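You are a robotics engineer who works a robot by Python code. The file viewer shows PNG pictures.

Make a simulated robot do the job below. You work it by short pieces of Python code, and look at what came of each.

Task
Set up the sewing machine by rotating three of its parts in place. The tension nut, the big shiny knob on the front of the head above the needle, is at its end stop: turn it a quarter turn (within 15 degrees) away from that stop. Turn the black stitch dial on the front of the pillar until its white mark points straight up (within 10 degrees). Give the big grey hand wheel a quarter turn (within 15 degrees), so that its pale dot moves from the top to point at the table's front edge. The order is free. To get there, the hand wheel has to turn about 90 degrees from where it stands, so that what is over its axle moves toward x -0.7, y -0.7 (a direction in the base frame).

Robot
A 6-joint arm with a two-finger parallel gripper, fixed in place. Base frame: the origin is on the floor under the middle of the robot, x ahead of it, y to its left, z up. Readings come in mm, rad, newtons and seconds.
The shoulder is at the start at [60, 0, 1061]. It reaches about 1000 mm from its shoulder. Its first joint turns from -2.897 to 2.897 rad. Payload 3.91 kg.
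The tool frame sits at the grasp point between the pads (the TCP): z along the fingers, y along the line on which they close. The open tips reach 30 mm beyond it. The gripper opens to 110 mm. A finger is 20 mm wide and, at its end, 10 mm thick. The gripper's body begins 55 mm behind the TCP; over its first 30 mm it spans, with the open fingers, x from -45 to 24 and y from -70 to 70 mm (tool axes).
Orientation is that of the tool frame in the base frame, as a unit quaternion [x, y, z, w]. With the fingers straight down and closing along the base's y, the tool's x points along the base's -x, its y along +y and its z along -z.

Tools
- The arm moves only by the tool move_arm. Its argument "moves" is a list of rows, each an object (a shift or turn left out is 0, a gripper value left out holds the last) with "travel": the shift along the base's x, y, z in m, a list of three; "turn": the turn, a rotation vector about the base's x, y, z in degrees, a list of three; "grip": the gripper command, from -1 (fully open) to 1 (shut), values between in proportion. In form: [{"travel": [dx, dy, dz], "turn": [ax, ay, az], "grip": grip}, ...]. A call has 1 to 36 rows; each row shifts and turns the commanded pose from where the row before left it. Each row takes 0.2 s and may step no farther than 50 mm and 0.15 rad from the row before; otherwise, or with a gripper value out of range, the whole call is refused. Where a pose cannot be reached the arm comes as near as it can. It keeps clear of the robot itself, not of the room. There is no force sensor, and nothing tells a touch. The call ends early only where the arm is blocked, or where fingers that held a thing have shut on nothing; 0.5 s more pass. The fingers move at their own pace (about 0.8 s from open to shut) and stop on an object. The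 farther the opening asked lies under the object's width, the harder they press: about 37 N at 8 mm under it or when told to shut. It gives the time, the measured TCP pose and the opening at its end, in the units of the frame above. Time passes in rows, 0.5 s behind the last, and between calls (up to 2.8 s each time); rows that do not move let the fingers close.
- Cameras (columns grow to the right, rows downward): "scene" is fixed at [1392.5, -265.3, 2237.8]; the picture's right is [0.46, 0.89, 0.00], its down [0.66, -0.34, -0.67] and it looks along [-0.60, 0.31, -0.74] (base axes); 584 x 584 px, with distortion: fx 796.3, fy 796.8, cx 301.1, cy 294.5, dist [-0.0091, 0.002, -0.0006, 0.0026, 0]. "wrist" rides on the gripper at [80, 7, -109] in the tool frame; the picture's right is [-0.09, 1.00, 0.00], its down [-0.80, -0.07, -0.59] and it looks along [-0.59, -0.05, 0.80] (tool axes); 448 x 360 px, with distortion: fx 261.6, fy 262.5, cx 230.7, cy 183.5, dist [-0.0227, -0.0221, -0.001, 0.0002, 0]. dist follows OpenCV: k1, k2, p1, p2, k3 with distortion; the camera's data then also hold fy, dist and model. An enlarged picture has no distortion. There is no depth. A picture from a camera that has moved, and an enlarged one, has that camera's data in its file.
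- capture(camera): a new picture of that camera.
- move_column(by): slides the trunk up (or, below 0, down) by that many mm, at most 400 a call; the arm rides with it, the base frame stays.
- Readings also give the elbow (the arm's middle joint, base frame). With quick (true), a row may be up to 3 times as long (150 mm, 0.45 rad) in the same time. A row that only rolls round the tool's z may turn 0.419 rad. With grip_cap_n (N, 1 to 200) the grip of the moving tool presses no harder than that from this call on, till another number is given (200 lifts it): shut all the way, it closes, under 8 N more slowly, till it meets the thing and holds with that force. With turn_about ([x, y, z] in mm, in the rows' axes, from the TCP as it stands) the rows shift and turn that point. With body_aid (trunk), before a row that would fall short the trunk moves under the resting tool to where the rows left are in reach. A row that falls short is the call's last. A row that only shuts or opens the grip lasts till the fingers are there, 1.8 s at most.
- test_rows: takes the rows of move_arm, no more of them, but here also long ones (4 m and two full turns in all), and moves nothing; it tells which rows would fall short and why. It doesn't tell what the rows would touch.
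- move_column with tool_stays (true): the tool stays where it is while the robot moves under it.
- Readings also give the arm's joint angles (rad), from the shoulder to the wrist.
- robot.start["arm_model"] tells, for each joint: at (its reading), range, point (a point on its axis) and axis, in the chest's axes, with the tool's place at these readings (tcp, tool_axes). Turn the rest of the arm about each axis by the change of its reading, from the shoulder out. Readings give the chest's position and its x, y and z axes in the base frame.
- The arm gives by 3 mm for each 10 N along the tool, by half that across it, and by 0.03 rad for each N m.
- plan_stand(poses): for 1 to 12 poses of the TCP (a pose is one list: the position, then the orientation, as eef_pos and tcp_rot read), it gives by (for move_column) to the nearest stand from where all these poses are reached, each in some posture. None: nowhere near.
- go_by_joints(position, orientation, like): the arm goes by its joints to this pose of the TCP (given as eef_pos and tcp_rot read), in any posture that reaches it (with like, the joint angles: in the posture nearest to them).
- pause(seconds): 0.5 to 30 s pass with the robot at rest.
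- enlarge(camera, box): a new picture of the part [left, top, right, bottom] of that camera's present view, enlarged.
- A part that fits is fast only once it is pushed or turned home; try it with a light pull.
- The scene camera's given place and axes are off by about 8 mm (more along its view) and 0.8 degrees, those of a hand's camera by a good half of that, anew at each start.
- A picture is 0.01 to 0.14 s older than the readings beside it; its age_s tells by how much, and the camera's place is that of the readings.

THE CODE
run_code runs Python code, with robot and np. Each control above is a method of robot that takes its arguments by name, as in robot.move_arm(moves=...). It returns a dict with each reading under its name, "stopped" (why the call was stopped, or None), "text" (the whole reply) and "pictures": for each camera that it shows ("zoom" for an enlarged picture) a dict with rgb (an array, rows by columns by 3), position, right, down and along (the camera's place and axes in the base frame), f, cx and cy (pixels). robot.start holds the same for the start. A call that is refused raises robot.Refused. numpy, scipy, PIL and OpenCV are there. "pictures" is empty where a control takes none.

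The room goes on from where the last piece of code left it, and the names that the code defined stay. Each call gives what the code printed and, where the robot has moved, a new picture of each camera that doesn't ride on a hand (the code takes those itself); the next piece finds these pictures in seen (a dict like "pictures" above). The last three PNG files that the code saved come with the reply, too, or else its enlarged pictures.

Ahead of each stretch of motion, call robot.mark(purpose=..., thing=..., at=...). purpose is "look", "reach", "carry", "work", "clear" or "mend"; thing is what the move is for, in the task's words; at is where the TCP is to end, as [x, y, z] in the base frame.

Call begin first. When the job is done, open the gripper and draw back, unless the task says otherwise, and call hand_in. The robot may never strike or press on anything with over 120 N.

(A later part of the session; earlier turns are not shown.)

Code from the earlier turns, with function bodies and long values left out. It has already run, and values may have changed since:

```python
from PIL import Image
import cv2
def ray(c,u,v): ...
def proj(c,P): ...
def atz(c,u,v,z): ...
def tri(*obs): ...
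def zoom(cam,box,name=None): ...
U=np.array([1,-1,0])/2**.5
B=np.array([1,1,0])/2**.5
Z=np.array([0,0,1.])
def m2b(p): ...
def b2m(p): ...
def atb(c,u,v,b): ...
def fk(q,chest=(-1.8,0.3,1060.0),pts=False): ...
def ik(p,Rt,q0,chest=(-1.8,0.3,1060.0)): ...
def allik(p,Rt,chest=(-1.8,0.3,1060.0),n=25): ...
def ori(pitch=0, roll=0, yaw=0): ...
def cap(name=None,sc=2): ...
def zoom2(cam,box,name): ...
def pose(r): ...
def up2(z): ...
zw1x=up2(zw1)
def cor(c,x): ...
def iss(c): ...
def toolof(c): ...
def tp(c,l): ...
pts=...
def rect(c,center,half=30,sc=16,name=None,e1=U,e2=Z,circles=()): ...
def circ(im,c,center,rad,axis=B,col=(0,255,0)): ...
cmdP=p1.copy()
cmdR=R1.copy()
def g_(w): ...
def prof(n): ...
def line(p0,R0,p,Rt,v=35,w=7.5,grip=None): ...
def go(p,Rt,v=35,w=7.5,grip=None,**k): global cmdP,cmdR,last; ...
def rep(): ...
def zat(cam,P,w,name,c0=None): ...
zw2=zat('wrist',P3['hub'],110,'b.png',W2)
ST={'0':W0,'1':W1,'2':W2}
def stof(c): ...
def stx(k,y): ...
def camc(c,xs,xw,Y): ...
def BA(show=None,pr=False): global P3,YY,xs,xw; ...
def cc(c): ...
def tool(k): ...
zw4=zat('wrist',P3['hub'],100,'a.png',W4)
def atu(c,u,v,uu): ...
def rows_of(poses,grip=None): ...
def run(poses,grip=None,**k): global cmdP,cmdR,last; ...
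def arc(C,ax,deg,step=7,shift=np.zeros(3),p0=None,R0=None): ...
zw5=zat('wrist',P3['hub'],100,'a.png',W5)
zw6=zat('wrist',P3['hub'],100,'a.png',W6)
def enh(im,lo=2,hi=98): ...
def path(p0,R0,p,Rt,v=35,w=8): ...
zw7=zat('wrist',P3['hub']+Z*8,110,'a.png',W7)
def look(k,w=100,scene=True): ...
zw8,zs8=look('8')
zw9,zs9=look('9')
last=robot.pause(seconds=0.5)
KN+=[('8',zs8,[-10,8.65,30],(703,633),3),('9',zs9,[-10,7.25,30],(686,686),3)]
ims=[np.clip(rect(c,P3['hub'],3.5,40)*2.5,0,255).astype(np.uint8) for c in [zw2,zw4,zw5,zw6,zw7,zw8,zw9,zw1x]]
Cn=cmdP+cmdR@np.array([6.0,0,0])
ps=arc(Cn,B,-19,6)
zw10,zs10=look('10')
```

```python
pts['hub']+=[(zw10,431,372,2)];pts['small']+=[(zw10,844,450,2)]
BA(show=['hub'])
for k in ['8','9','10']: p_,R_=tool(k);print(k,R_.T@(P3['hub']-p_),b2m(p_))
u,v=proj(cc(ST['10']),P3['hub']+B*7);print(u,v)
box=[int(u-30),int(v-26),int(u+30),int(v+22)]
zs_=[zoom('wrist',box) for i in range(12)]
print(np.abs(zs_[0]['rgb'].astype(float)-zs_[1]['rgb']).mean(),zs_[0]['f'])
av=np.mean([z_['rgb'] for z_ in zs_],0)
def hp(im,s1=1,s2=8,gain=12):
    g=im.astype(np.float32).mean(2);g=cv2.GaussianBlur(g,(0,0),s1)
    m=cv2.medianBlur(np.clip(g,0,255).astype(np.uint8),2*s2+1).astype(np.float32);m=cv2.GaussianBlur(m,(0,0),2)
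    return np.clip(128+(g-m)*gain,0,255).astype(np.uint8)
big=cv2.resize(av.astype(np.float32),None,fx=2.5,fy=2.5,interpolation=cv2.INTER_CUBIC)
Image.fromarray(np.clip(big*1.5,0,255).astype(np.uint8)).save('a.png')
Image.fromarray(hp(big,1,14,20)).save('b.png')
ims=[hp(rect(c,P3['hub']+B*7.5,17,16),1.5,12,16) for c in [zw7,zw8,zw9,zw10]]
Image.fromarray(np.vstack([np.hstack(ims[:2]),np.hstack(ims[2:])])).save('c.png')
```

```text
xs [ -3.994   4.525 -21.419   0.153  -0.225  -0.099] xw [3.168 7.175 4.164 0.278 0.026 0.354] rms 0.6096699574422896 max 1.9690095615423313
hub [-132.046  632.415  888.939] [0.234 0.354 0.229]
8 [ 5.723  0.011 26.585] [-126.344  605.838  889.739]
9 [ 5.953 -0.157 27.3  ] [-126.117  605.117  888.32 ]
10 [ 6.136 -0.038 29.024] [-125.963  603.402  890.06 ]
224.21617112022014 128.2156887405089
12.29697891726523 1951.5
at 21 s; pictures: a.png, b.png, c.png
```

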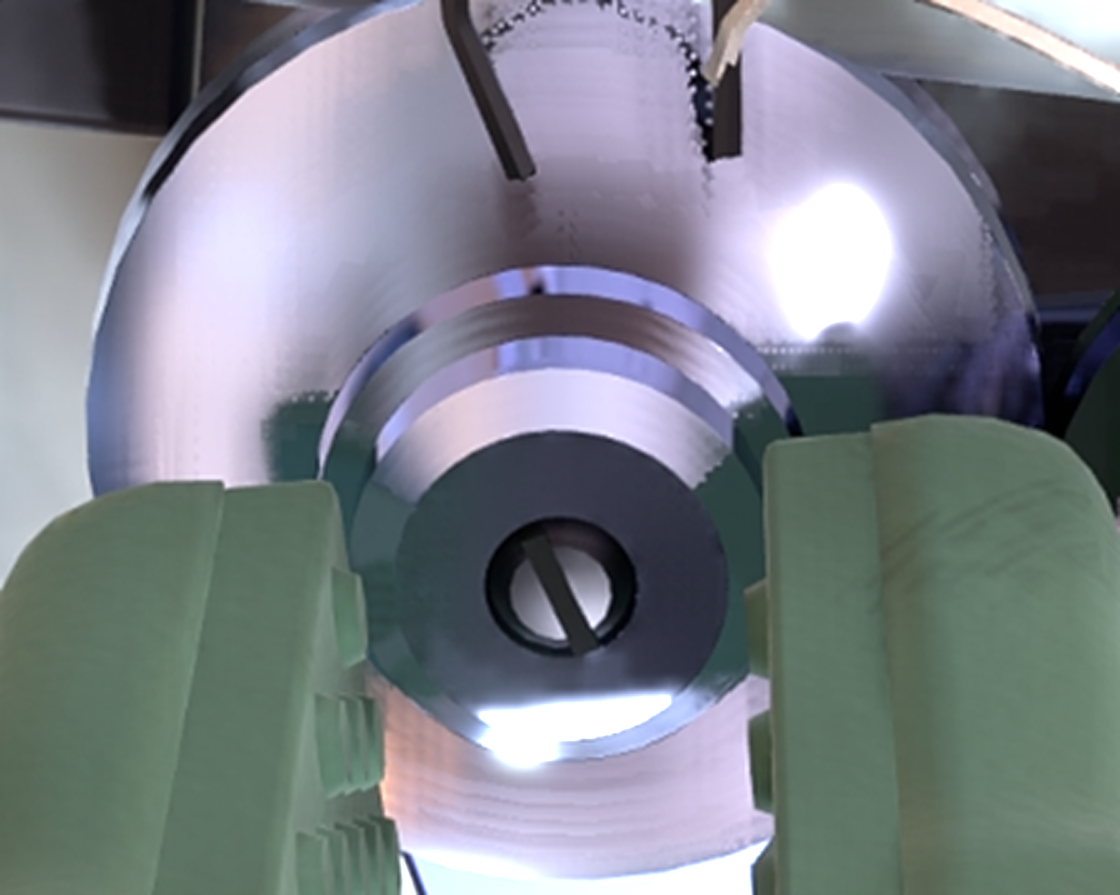

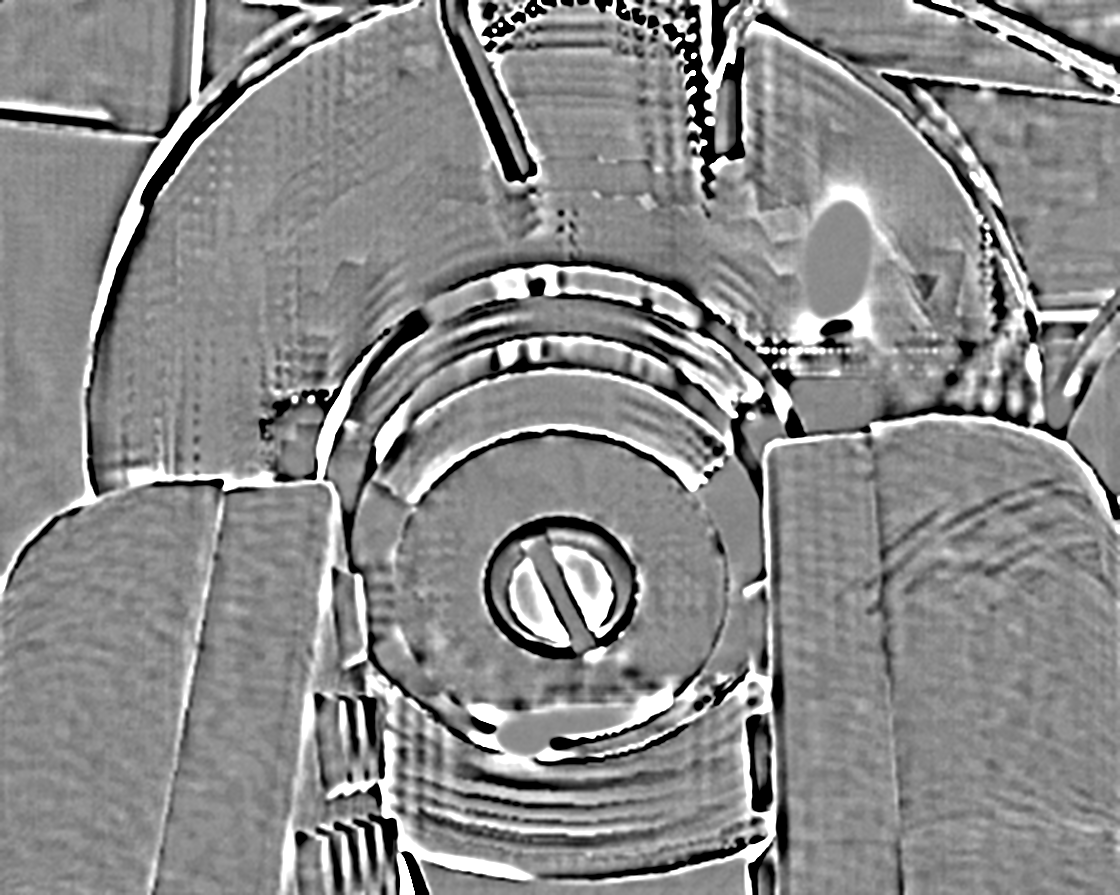

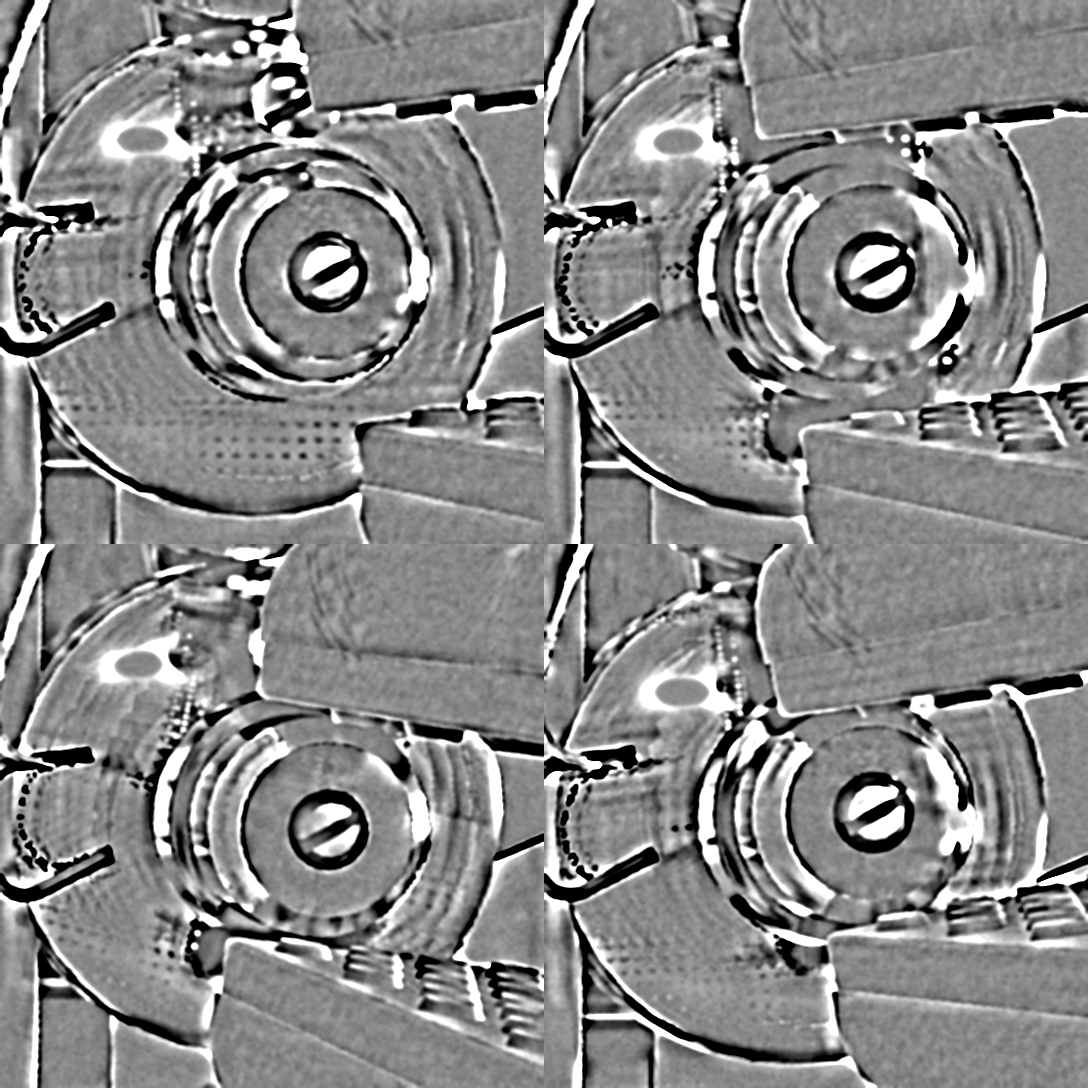

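```python
from scipy.ndimage import gaussian_filter1d, map_coordinates
def polar(c,d,r0,r1,a0,a1,da=.25,dr=.02):
    a=np.radians(np.arange(a0,a1,da));rr=np.arange(r0,r1,dr)
    P=P3['hub']+B*d+rr[:,None,None]*(np.cos(a)[None,:,None]*U+np.sin(a)[None,:,None]*Z)
    uv=proj(cc(c),P)
    return np.stack([map_coordinates(c['rgb'][...,i].astype(float),[uv[...,1],uv[...,0]],order=3) for i in range(3)],-1),np.degrees(a),rr
zav=dict(zs_[0]);zav['rgb']=av
fr={'1':zw1x,'7':zw7,'8':zw8,'9':zw9,'10':zw10,'10av':zav}
Image.fromarray(np.clip(np.vstack([polar(c,9,14,16.8,90,330,.2)[0] for c in fr.values()])*1.6,0,255).astype(np.uint8)).save('a.png')
Image.fromarray(np.clip(np.vstack([polar(c,0,4.5,5.7,90,330,.2,.008)[0] for c in fr.values()])*1.6,0,255).astype(np.uint8)).save('b.png')
fr2={'2':zw2,'4':zw4,'5':zw5,'6':zw6}
Image.fromarray(np.clip(np.vstack([polar(c,9,14,17.5,180,420,.2)[0] for c in fr2.values()])*1.6,0,255).astype(np.uint8)).save('c.png')
```

```text
at 21 s; pictures: a.png, b.png, c.png
```

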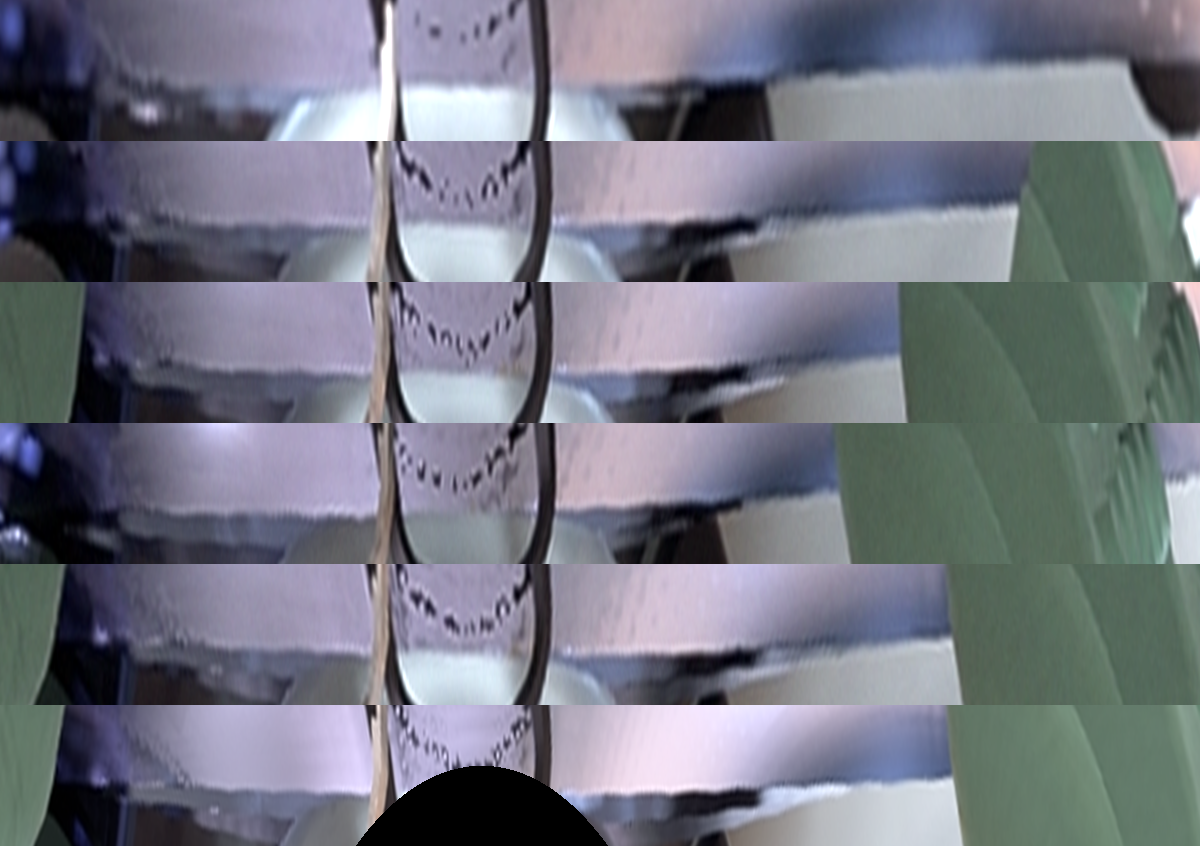

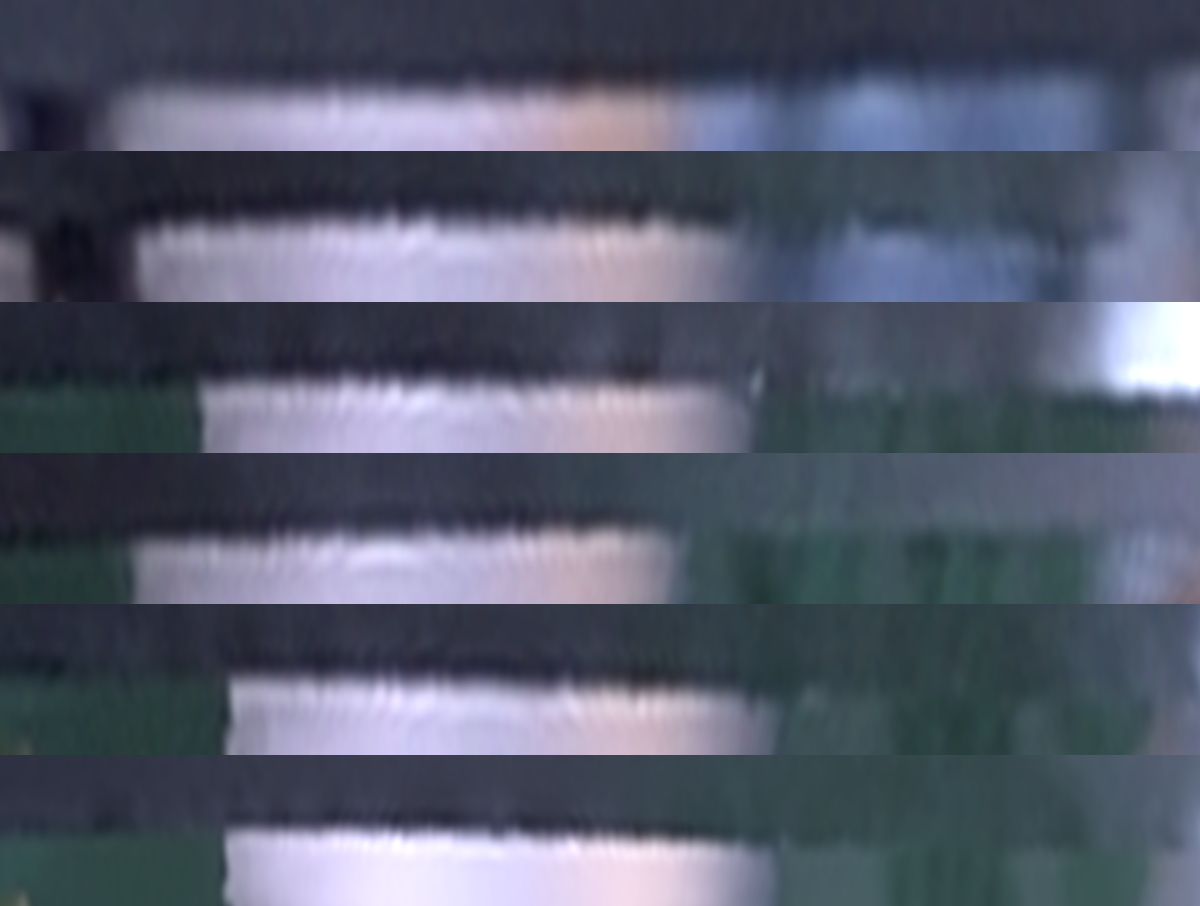

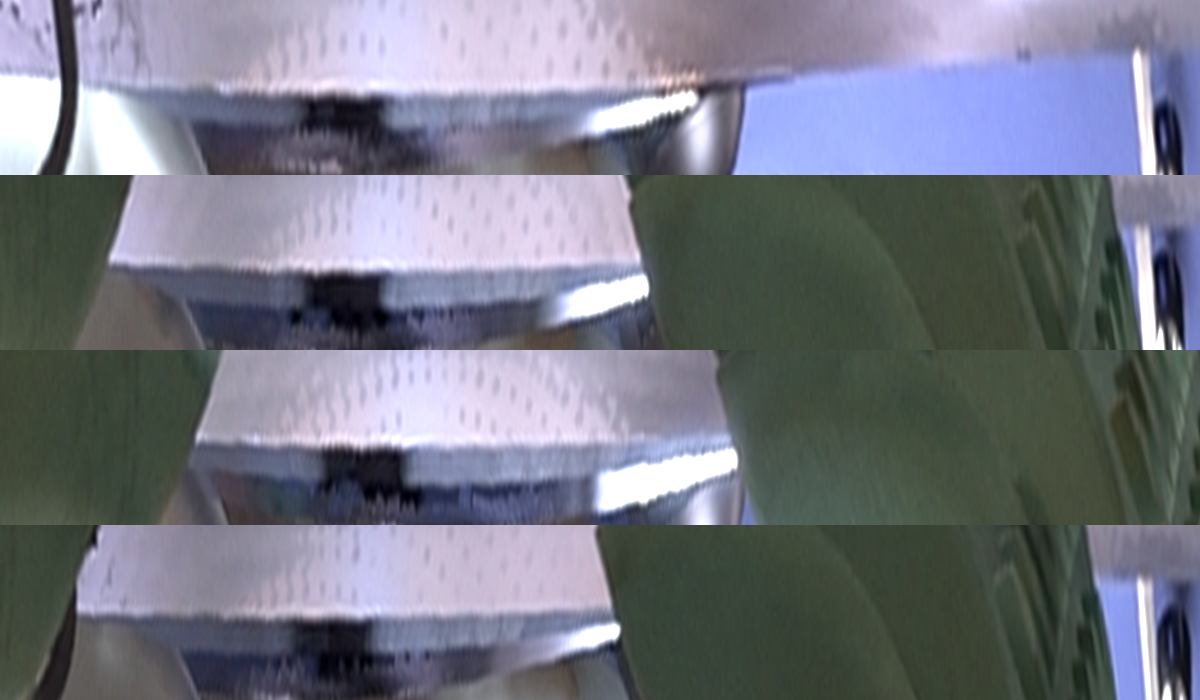

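```python
def edge(c,d,r0,r1,a0,a1,sign=-1,ch=None):
    im,a,rr=polar(c,d,r0,r1,a0,a1,.25,.01);g=im.mean(2) if ch is None else im@np.array(ch)
    gr=sign*gaussian_filter1d(g,7,axis=0,order=1);e=rr[np.argmax(gr,0)]
    m=np.ones(len(a),bool)
    for it in range(5):
        pf=np.polyfit(a[m]-a.mean(),e[m],3);res=e-np.polyval(pf,a-a.mean());m=np.abs(res)<max(.1,2*np.median(np.abs(res)))
    return a,res,m
def spec(a,res,m,N): 
    v=np.mean(res[m]*np.exp(1j*N*np.radians(a[m])))*2;return abs(v),(np.degrees(np.angle(v))/N)%(360/N)
import matplotlib;matplotlib.use('Agg')
```

```text
Traceback (most recent call last):
  File "code26", line 11, in <module>
    import matplotlib;matplotlib.use('Agg')
    ^^^^^^^^^^^^^^^^^
ModuleNotFoundError: No module named 'matplotlib'
at 21 s; pictures: none, as the robot has not moved
```

```python
segs={'2':(zw2,[(205,300)]),'4':(zw4,[(207,292)]),'5':(zw5,[(224,298)]),'6':(zw6,[(200,285)]),
'7':(zw7,[(118,160),(204,232)]),'8':(zw8,[(118,160),(204,232)]),'9':(zw9,[(118,160),(204,232)]),'10':(zw10,[(118,160),(204,232)]),'10av':(zav,[(118,160),(206,236)])}
can=np.full((len(segs)*110,1200,3),255,np.uint8)
for i,(k,(c,sg)) in enumerate(segs.items()):
    E=[edge(c,9,15.3,16.3,*s_) for s_ in sg];a,res,m=[np.concatenate(x) for x in zip(*E)]
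    sp={N:spec(a,res,m,N) for N in range(20,70)}
    top=sorted(sp,key=lambda N:-sp[N][0])[:3]
    print(k,top,{N:(round(sp[N][0],3),round(sp[N][1],1)) for N in (24,28,32,36,40,48)})
    for x,y in zip(a[m],res[m]): cv2.circle(can,(int((x-110)*6),int(i*110+55-y*450)),1,(0,0,0),-1)
    cv2.putText(can,k,(2,i*110+20),0,.6,(255,0,0))
Image.fromarray(can).save('a.png')
```

```text
2 [41, 40, 42] {24: (np.float64(0.006), np.float64(0.8)), 28: (np.float64(0.005), np.float64(8.1)), 32: (np.float64(0.008), np.float64(2.4)), 36: (np.float64(0.004), np.float64(6.1)), 40: (np.float64(0.023), np.float64(8.7)), 48: (np.float64(0.005), np.float64(0.2))}
4 [41, 42, 40] {24: (np.float64(0.006), np.float64(5.0)), 28: (np.float64(0.005), np.float64(11.8)), 32: (np.float64(0.005), np.float64(6.5)), 36: (np.float64(0.003), np.float64(6.2)), 40: (np.float64(0.018), np.float64(0.2)), 48: (np.float64(0.001), np.float64(0.9))}
5 [40, 41, 39] {24: (np.float64(0.001), np.float64(13.0)), 28: (np.float64(0.004), np.float64(1.5)), 32: (np.float64(0.006), np.float64(8.4)), 36: (np.float64(0.006), np.float64(1.5)), 40: (np.float64(0.022), np.float64(8.8)), 48: (np.float64(0.001), np.float64(6.7))}
6 [41, 42, 40] {24: (np.float64(0.001), np.float64(11.1)), 28: (np.float64(0.003), np.float64(10.2)), 32: (np.float64(0.004), np.float64(2.7)), 36: (np.float64(0.004), np.float64(7.5)), 40: (np.float64(0.019), np.float64(8.9)), 48: (np.float64(0.005), np.float64(7.1))}
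7 [40, 45, 41] {24: (np.float64(0.01), np.float64(0.6)), 28: (np.float64(0.01), np.float64(5.2)), 32: (np.float64(0.011), np.float64(10.1)), 36: (np.float64(0.014), np.float64(4.6)), 40: (np.float64(0.02), np.float64(8.9)), 48: (np.float64(0.004), np.float64(6.8))}
8 [36, 35, 40] {24: (np.float64(0.011), np.float64(4.7)), 28: (np.float64(0.006), np.float64(8.5)), 32: (np.float64(0.013), np.float64(0.1)), 36: (np.float64(0.019), np.float64(4.9)), 40: (np.float64(0.015), np.float64(8.9)), 48: (np.float64(0.004), np.float64(3.1))}
9 [41, 40, 36] {24: (np.float64(0.007), np.float64(4.4)), 28: (np.float64(0.012), np.float64(10.1)), 32: (np.float64(0.005), np.float64(1.3)), 36: (np.float64(0.017), np.float64(4.3)), 40: (np.float64(0.02), np.float64(8.3)), 48: (np.float64(0.004), np.float64(4.3))}
10 [21, 22, 46] {24: (np.float64(0.014), np.float64(4.9)), 28: (np.float64(0.007), np.float64(8.8)), 32: (np.float64(0.012), np.float64(11.1)), 36: (np.float64(0.015), np.float64(4.5)), 40: (np.float64(0.007), np.float64(8.8)), 48: (np.float64(0.011), np.float64(2.5))}
10av [46, 36, 45] {24: (np.float64(0.01), np.float64(4.8)), 28: (np.float64(0.006), np.float64(8.3)), 32: (np.float64(0.013), np.float64(11.1)), 36: (np.float64(0.016), np.float64(4.7)), 40: (np.float64(0.012), np.float64(8.9)), 48: (np.float64(0.007), np.float64(1.6))}
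at 21 s; pictures: a.png
```

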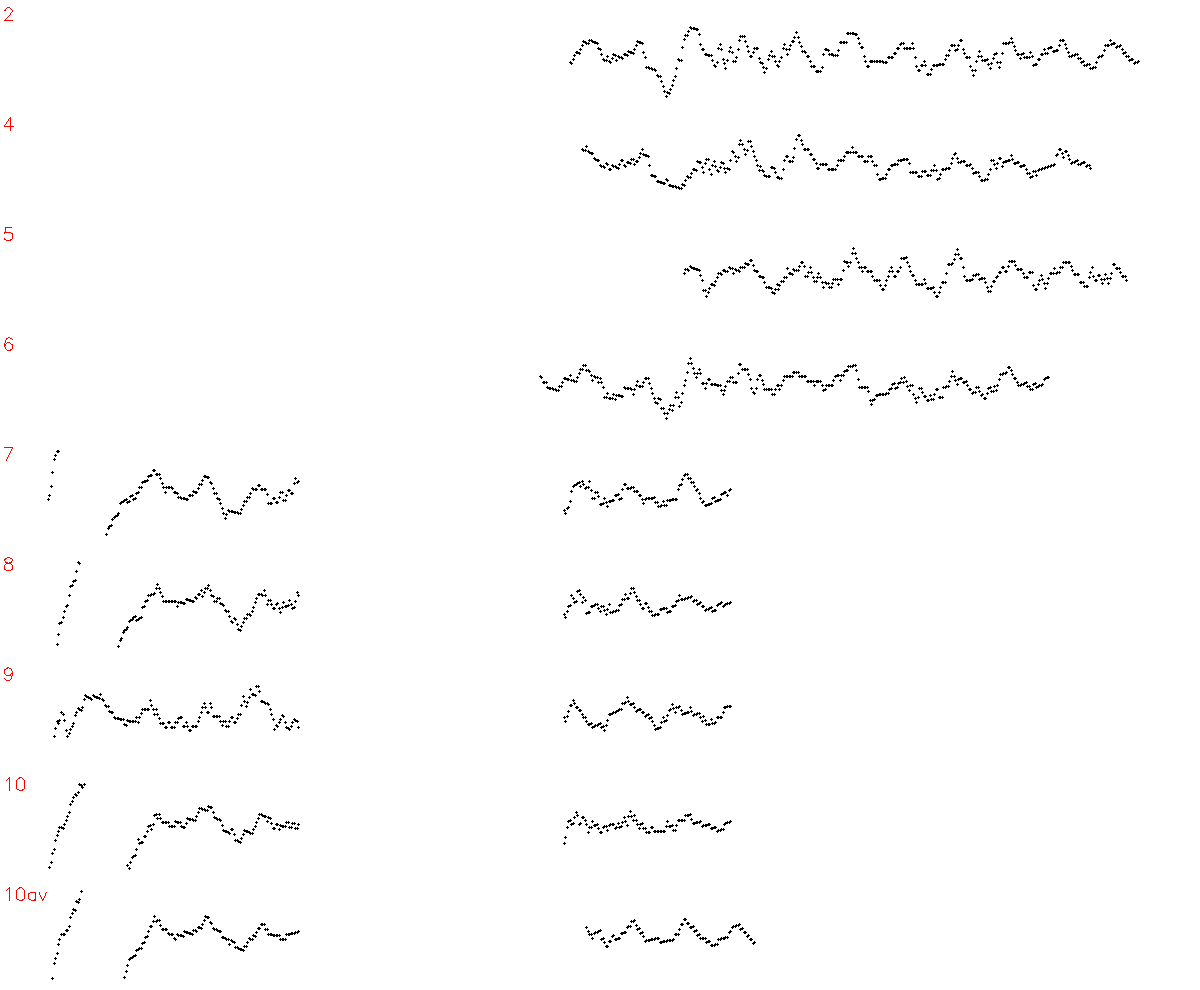

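```python
Image.fromarray(np.clip(np.vstack([polar(c,4.8,7,8.6,110,250,.12,.01)[0] for c in [zw7,zw8,zw9,zw10,zav]])*1.6,0,255).astype(np.uint8)).save('a.png')
Image.fromarray(np.clip(np.vstack([polar(c,1.4,5.9,7.5,110,250,.12,.01)[0] for c in [zw7,zw8,zw9,zw10,zav]])*1.6,0,255).astype(np.uint8)).save('b.png')
segs={'2':(zw2,[(170,330)]),'7':(zw7,[(122,232)]),'8':(zw8,[(135,235)]),'9':(zw9,[(120,220)]),'10':(zw10,[(140,238)]),'10av':(zav,[(140,238)])}
can=np.full((len(segs)*110,1400,3),255,np.uint8)
for i,(k,(c,sg)) in enumerate(segs.items()):
    E=[edge(c,0,4.7,5.6,*s_,sign=1) for s_ in sg];a,res,m=[np.concatenate(x) for x in zip(*E)]
    sp={N:spec(a,res,m,N) for N in range(16,70)}
    top=sorted(sp,key=lambda N:-sp[N][0])[:3]
    print(k,top,{N:(round(float(sp[N][0]),4),round(float(sp[N][1]),1)) for N in (24,28,32,36,40,48)})
    for x,y in zip(a[m],res[m]): cv2.circle(can,(int((x-110)*6),int(i*110+55-y*900)),1,(0,0,0),-1)
    cv2.putText(can,k,(2,i*110+20),0,.6,(255,0,0))
Image.fromarray(can).save('c.png')
```

```text
2 [38, 39, 40] {24: (0.0024, 8.0), 28: (0.001, 9.4), 32: (0.0031, 2.7), 36: (0.0026, 4.8), 40: (0.0042, 1.1), 48: (0.0006, 6.3)}
7 [48, 39, 16] {24: (0.003, 1.9), 28: (0.0013, 7.1), 32: (0.0045, 2.9), 36: (0.0016, 8.3), 40: (0.0058, 0.4), 48: (0.0083, 6.8)}
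8 [41, 42, 40] {24: (0.0014, 14.1), 28: (0.0054, 2.3), 32: (0.0009, 1.2), 36: (0.0045, 4.0), 40: (0.0057, 1.4), 48: (0.0024, 6.5)}
9 [40, 41, 39] {24: (0.002, 5.5), 28: (0.0027, 12.6), 32: (0.0052, 4.4), 36: (0.003, 4.4), 40: (0.0086, 8.6), 48: (0.0019, 6.2)}
10 [41, 40, 42] {24: (0.0007, 3.7), 28: (0.0035, 1.8), 32: (0.0031, 4.3), 36: (0.0003, 6.5), 40: (0.0054, 1.2), 48: (0.0025, 5.1)}
10av [40, 39, 41] {24: (0.0009, 4.7), 28: (0.0018, 7.6), 32: (0.0013, 8.0), 36: (0.0009, 8.8), 40: (0.0062, 0.7), 48: (0.0009, 2.1)}
at 21 s; pictures: a.png, b.png, c.png
```

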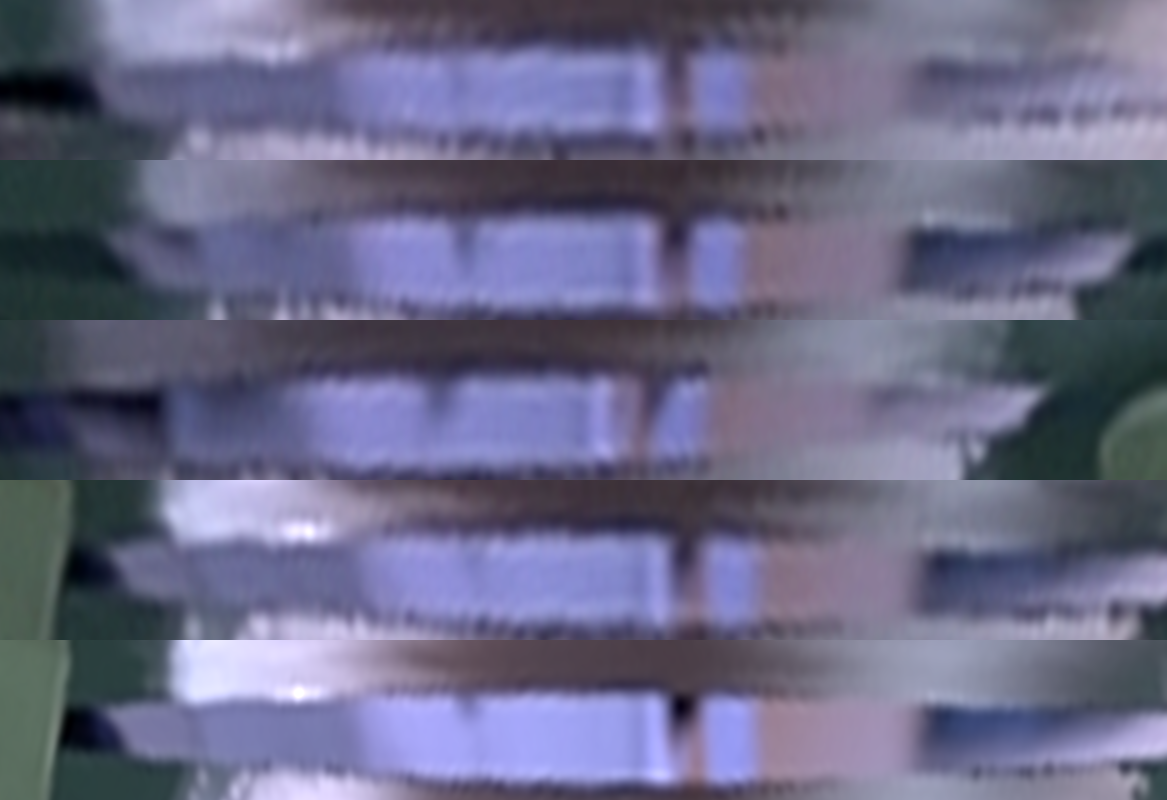

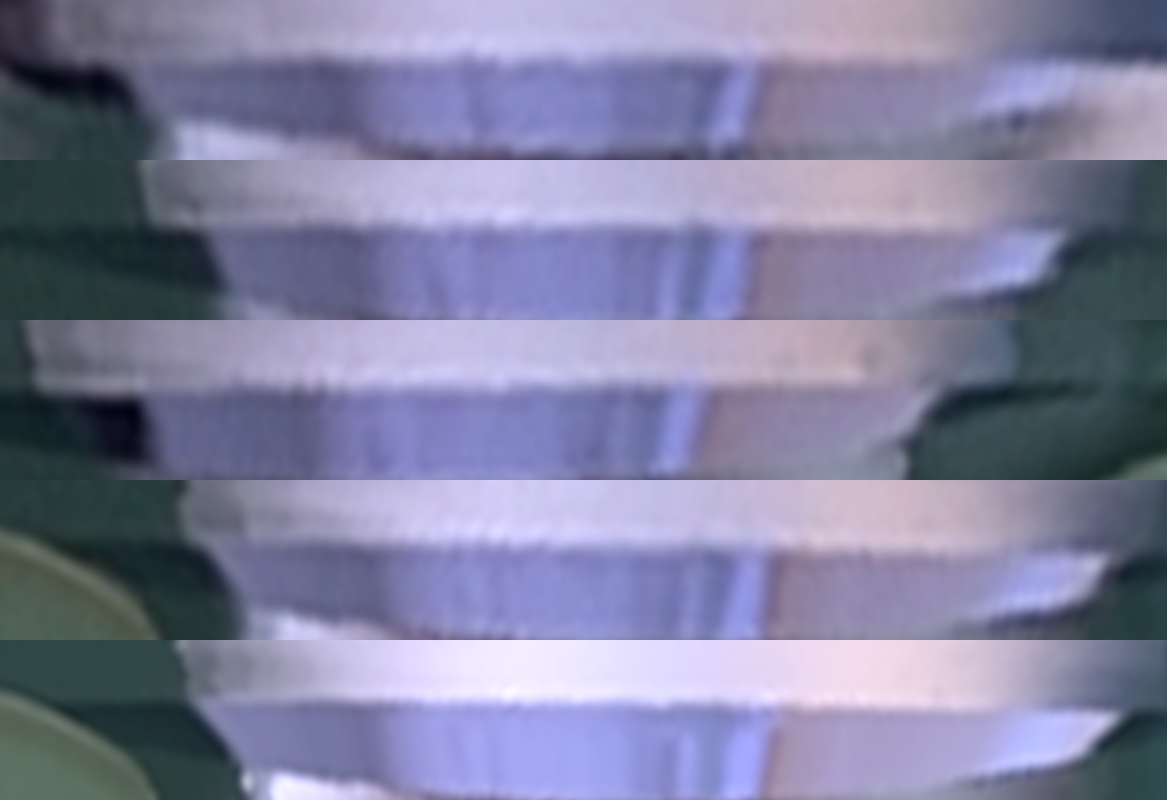

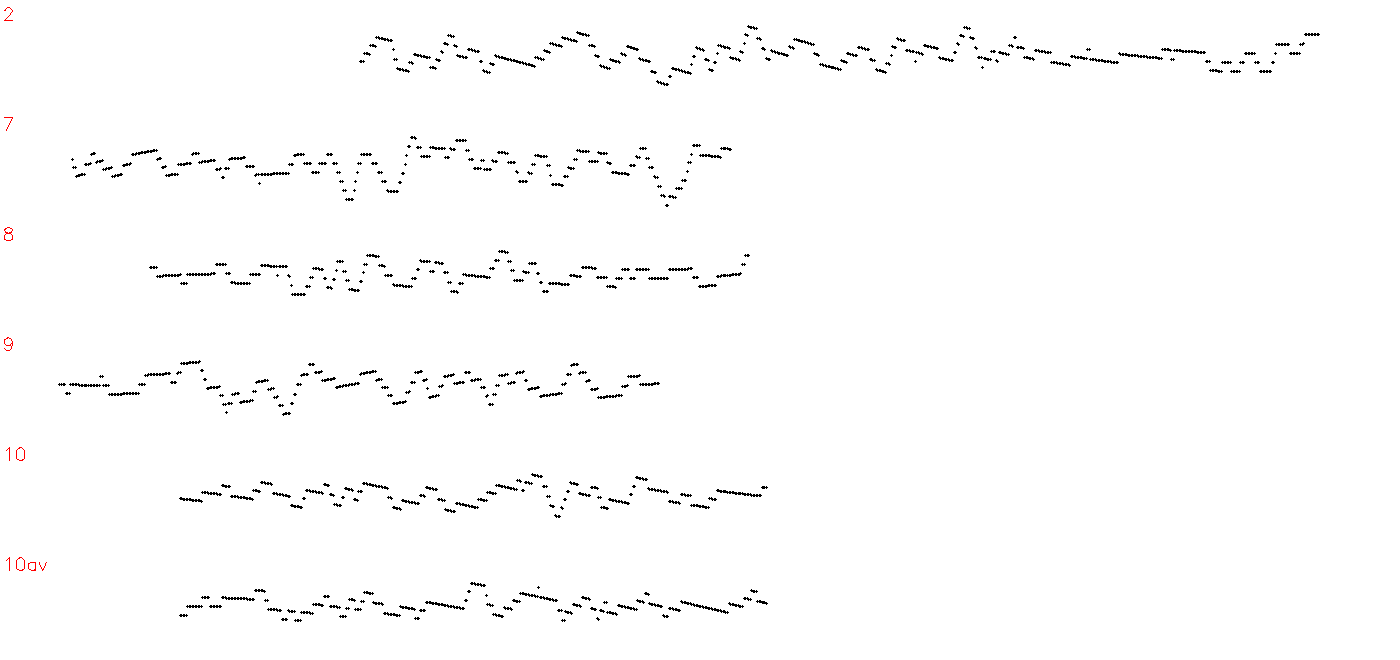

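```python
robot.mark(purpose='mend',thing='tension nut',at=(cmdP+B*.6).tolist())
run([(cmdP,cmdR),(cmdP+B*.6,cmdR)],grip=g_(15.8),grip_cap_n=200)
print(b2m(toolof(cap())[0]))
run([(cmdP,cmdR)]*3,grip=1)
zw11,_=look('11',scene=False)
Cn=cmdP+cmdR@np.array([5.8,0,0])
ps=arc(Cn,B,14,5,shift=B*3)
robot.mark(purpose='work',thing='tension nut',at=ps[-1][0].tolist())
run(ps)
zw12,zs12=look('12')
```

```text
stopped None t 22.1 cmd [-127.408  605.859  888.848] meas [-128.34   605.778  889.   ] rot err [-0.018  0.135  0.109] grip 16.0 q [-1.363, 1.21, 0.0, 1.677, 0.59, -1.363, 1.227] chest [-0.2, 2.3, 1060.5]
[-127.105  607.051  889.356]
stopped None t 23.3 cmd [-127.408  605.859  888.848] meas [-128.198  605.637  889.3  ] rot err [0.164 0.307 0.235] grip 14.1 q [-1.363, 1.21, 0.0, 1.677, 0.588, -1.363, 1.227] chest [-0.5, 2.1, 1060.6]
cam [-126.959  606.885  889.688] d [0.449 1.025 0.841] [0.217 0.296 0.238]
stopped None t 24.7 cmd [-127.285  608.859  887.439] meas [-129.047  605.496  888.2  ] rot err [ 0.066 -0.661  0.388] grip 13.2 q [-1.361, 1.215, 0.0, 1.677, 0.586, -1.363, 1.457] chest [-0.2, 0.8, 1061.1]
cam [-126.696  605.985  888.344] d [ 0.589 -2.874  0.904] [ 0.194 -0.55   0.305]
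at 25 s; pictures: scene, a.png, b.png, c.png
```

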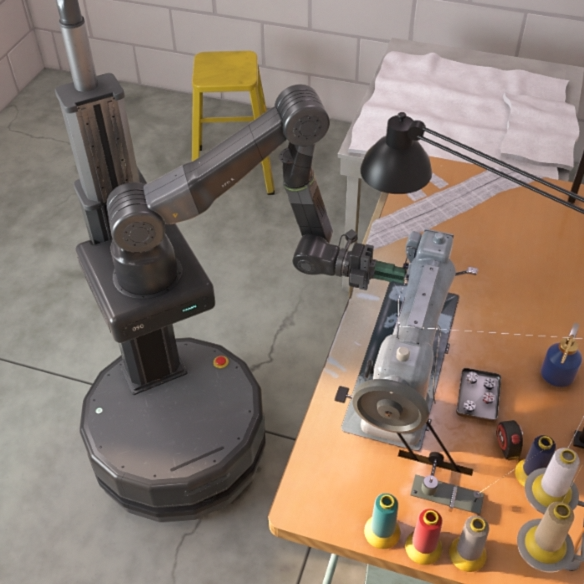

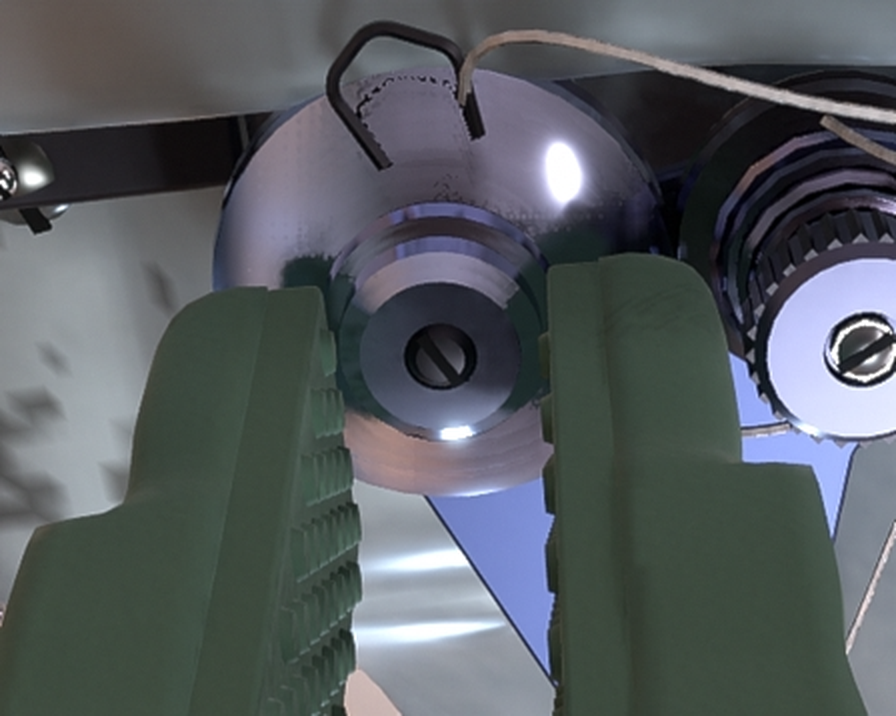

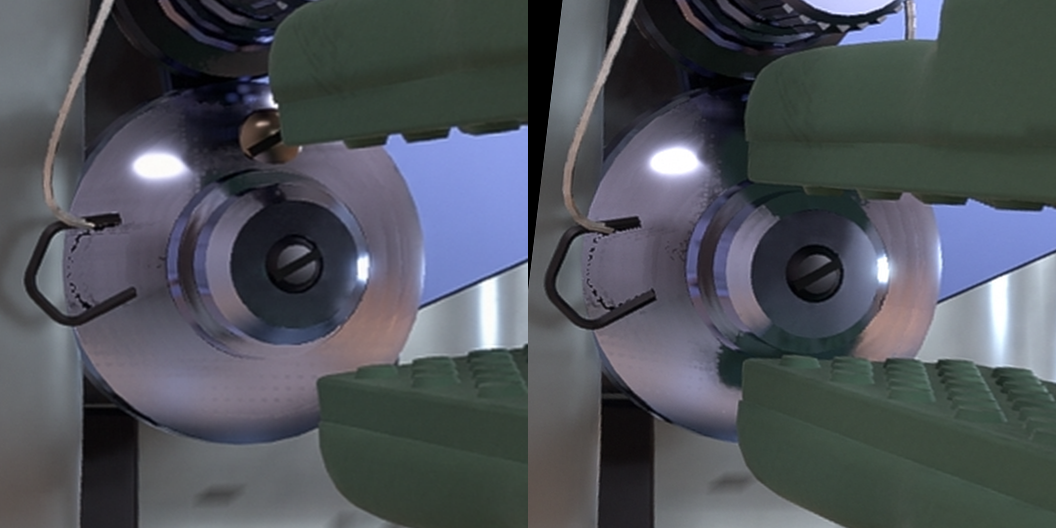

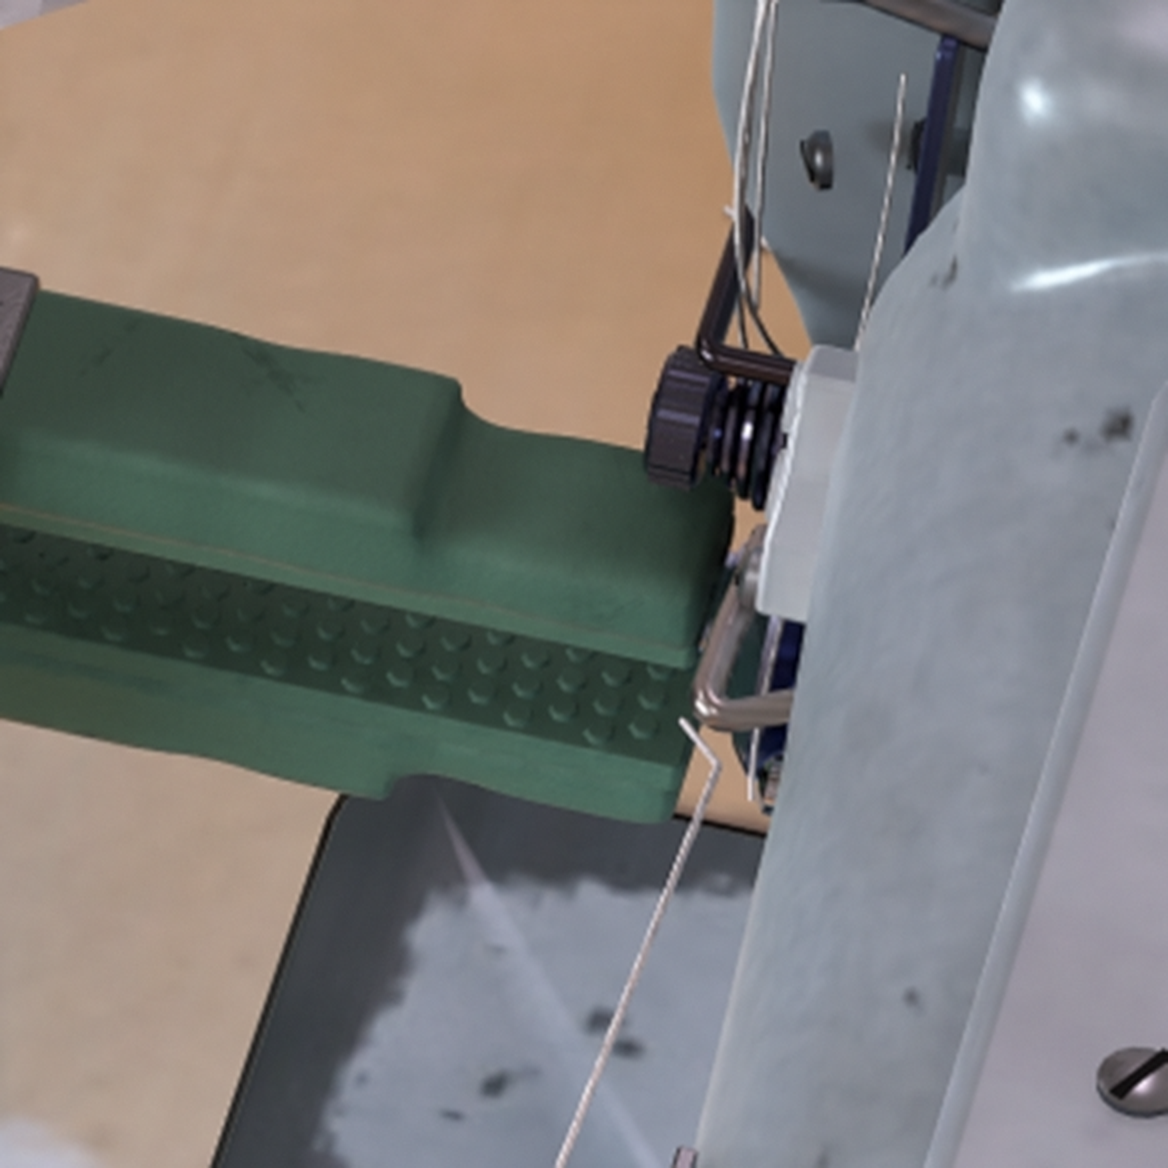

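```python
Cn=cmdP+cmdR@np.array([5.6,0,0])
ps=arc(Cn,B,-9,5)
robot.mark(purpose='work',thing='tension nut',at=ps[-1][0].tolist())
run(ps)
zw13,zs13=look('13')
```

```text
stopped None t 25.4 cmd [-127.323  608.859  888.317] meas [-127.703  604.011  888.4  ] rot err [-0.163  0.612  0.   ] grip 12.7 q [-1.365, 1.21, 0.0, 1.679, 0.593, -1.356, 1.319] chest [-0.1, 0.7, 1061.0]
cam [-126.408  604.052  889.11 ] d [ 0.915 -4.808  0.793] [-0.094  0.651  0.002]
at 25 s; pictures: scene, a.png, b.png, c.png
```

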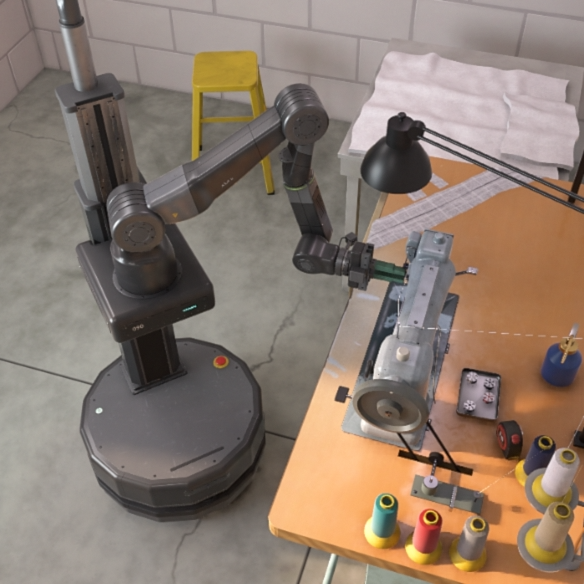

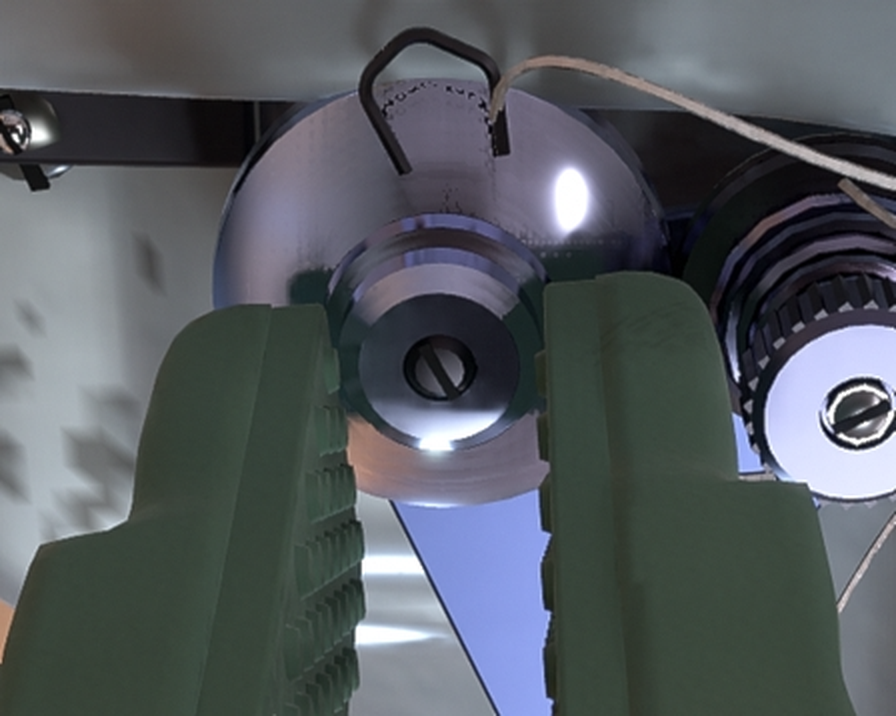

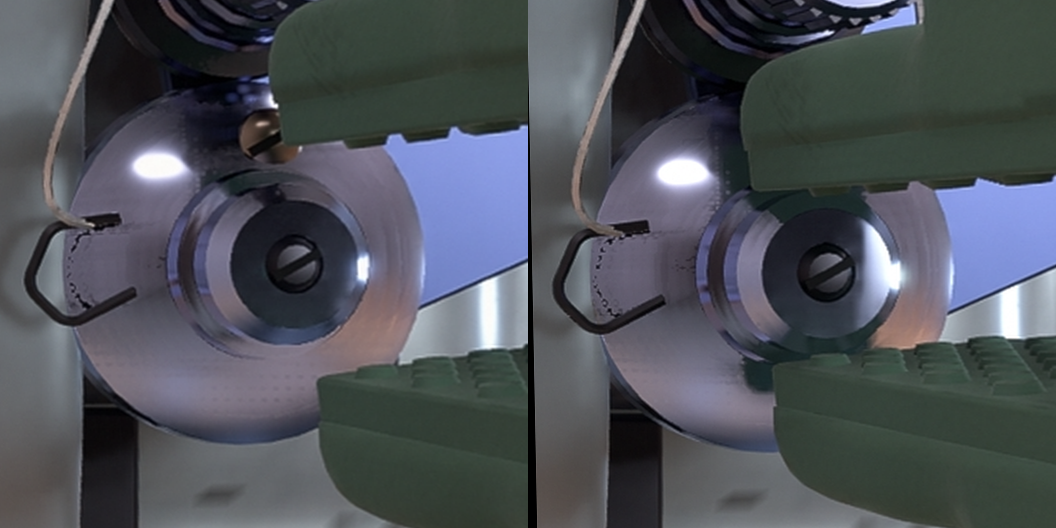

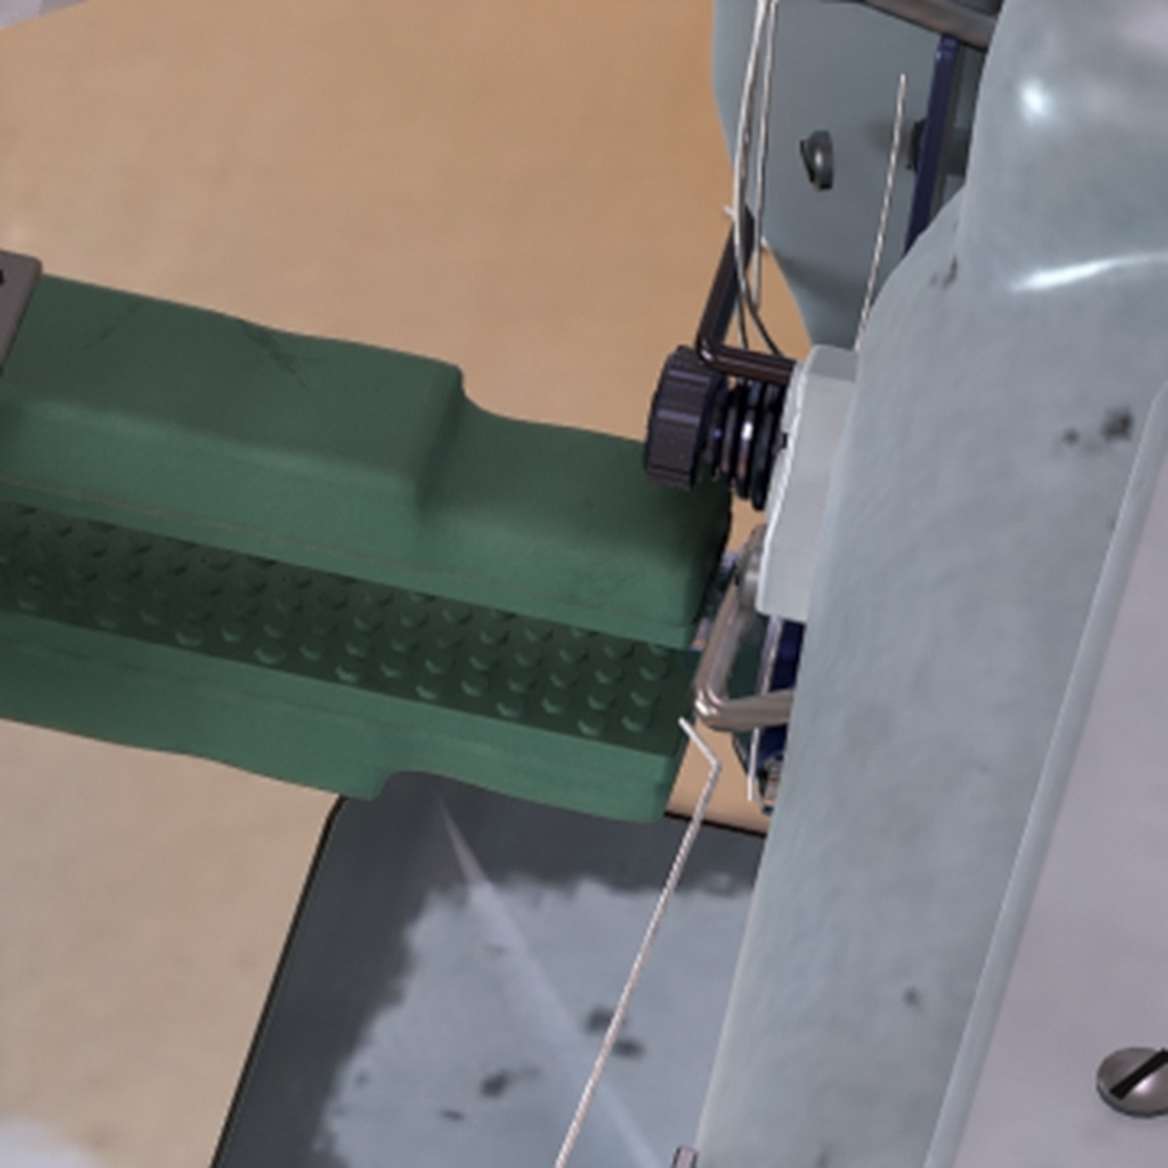

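```python
Cn=cmdP+cmdR@np.array([5.8,0,0])
ps=[(cmdP,cmdR)]*2+arc(Cn,B,34,7,shift=B*2.5)
robot.mark(purpose='work',thing='tension nut',at=ps[-1][0].tolist())
run(ps,grip=g_(16.6))
zw14,zs14=look('14')
```

```text
stopped None t 27.5 cmd [-127.912  611.359  884.977] meas [-128.269  607.122  886.5  ] rot err [ 0.147 -0.207  0.001] grip 16.6 q [-1.361, 1.218, 0.0, 1.667, 0.592, -1.358, 1.899] chest [0.2, 1.1, 1061.0]
cam [-127.377  607.425  886.188] d [ 0.535 -3.934  1.211] [ 0.23  -0.09  -0.095]
at 27 s; pictures: scene, a.png, b.png, c.png
```

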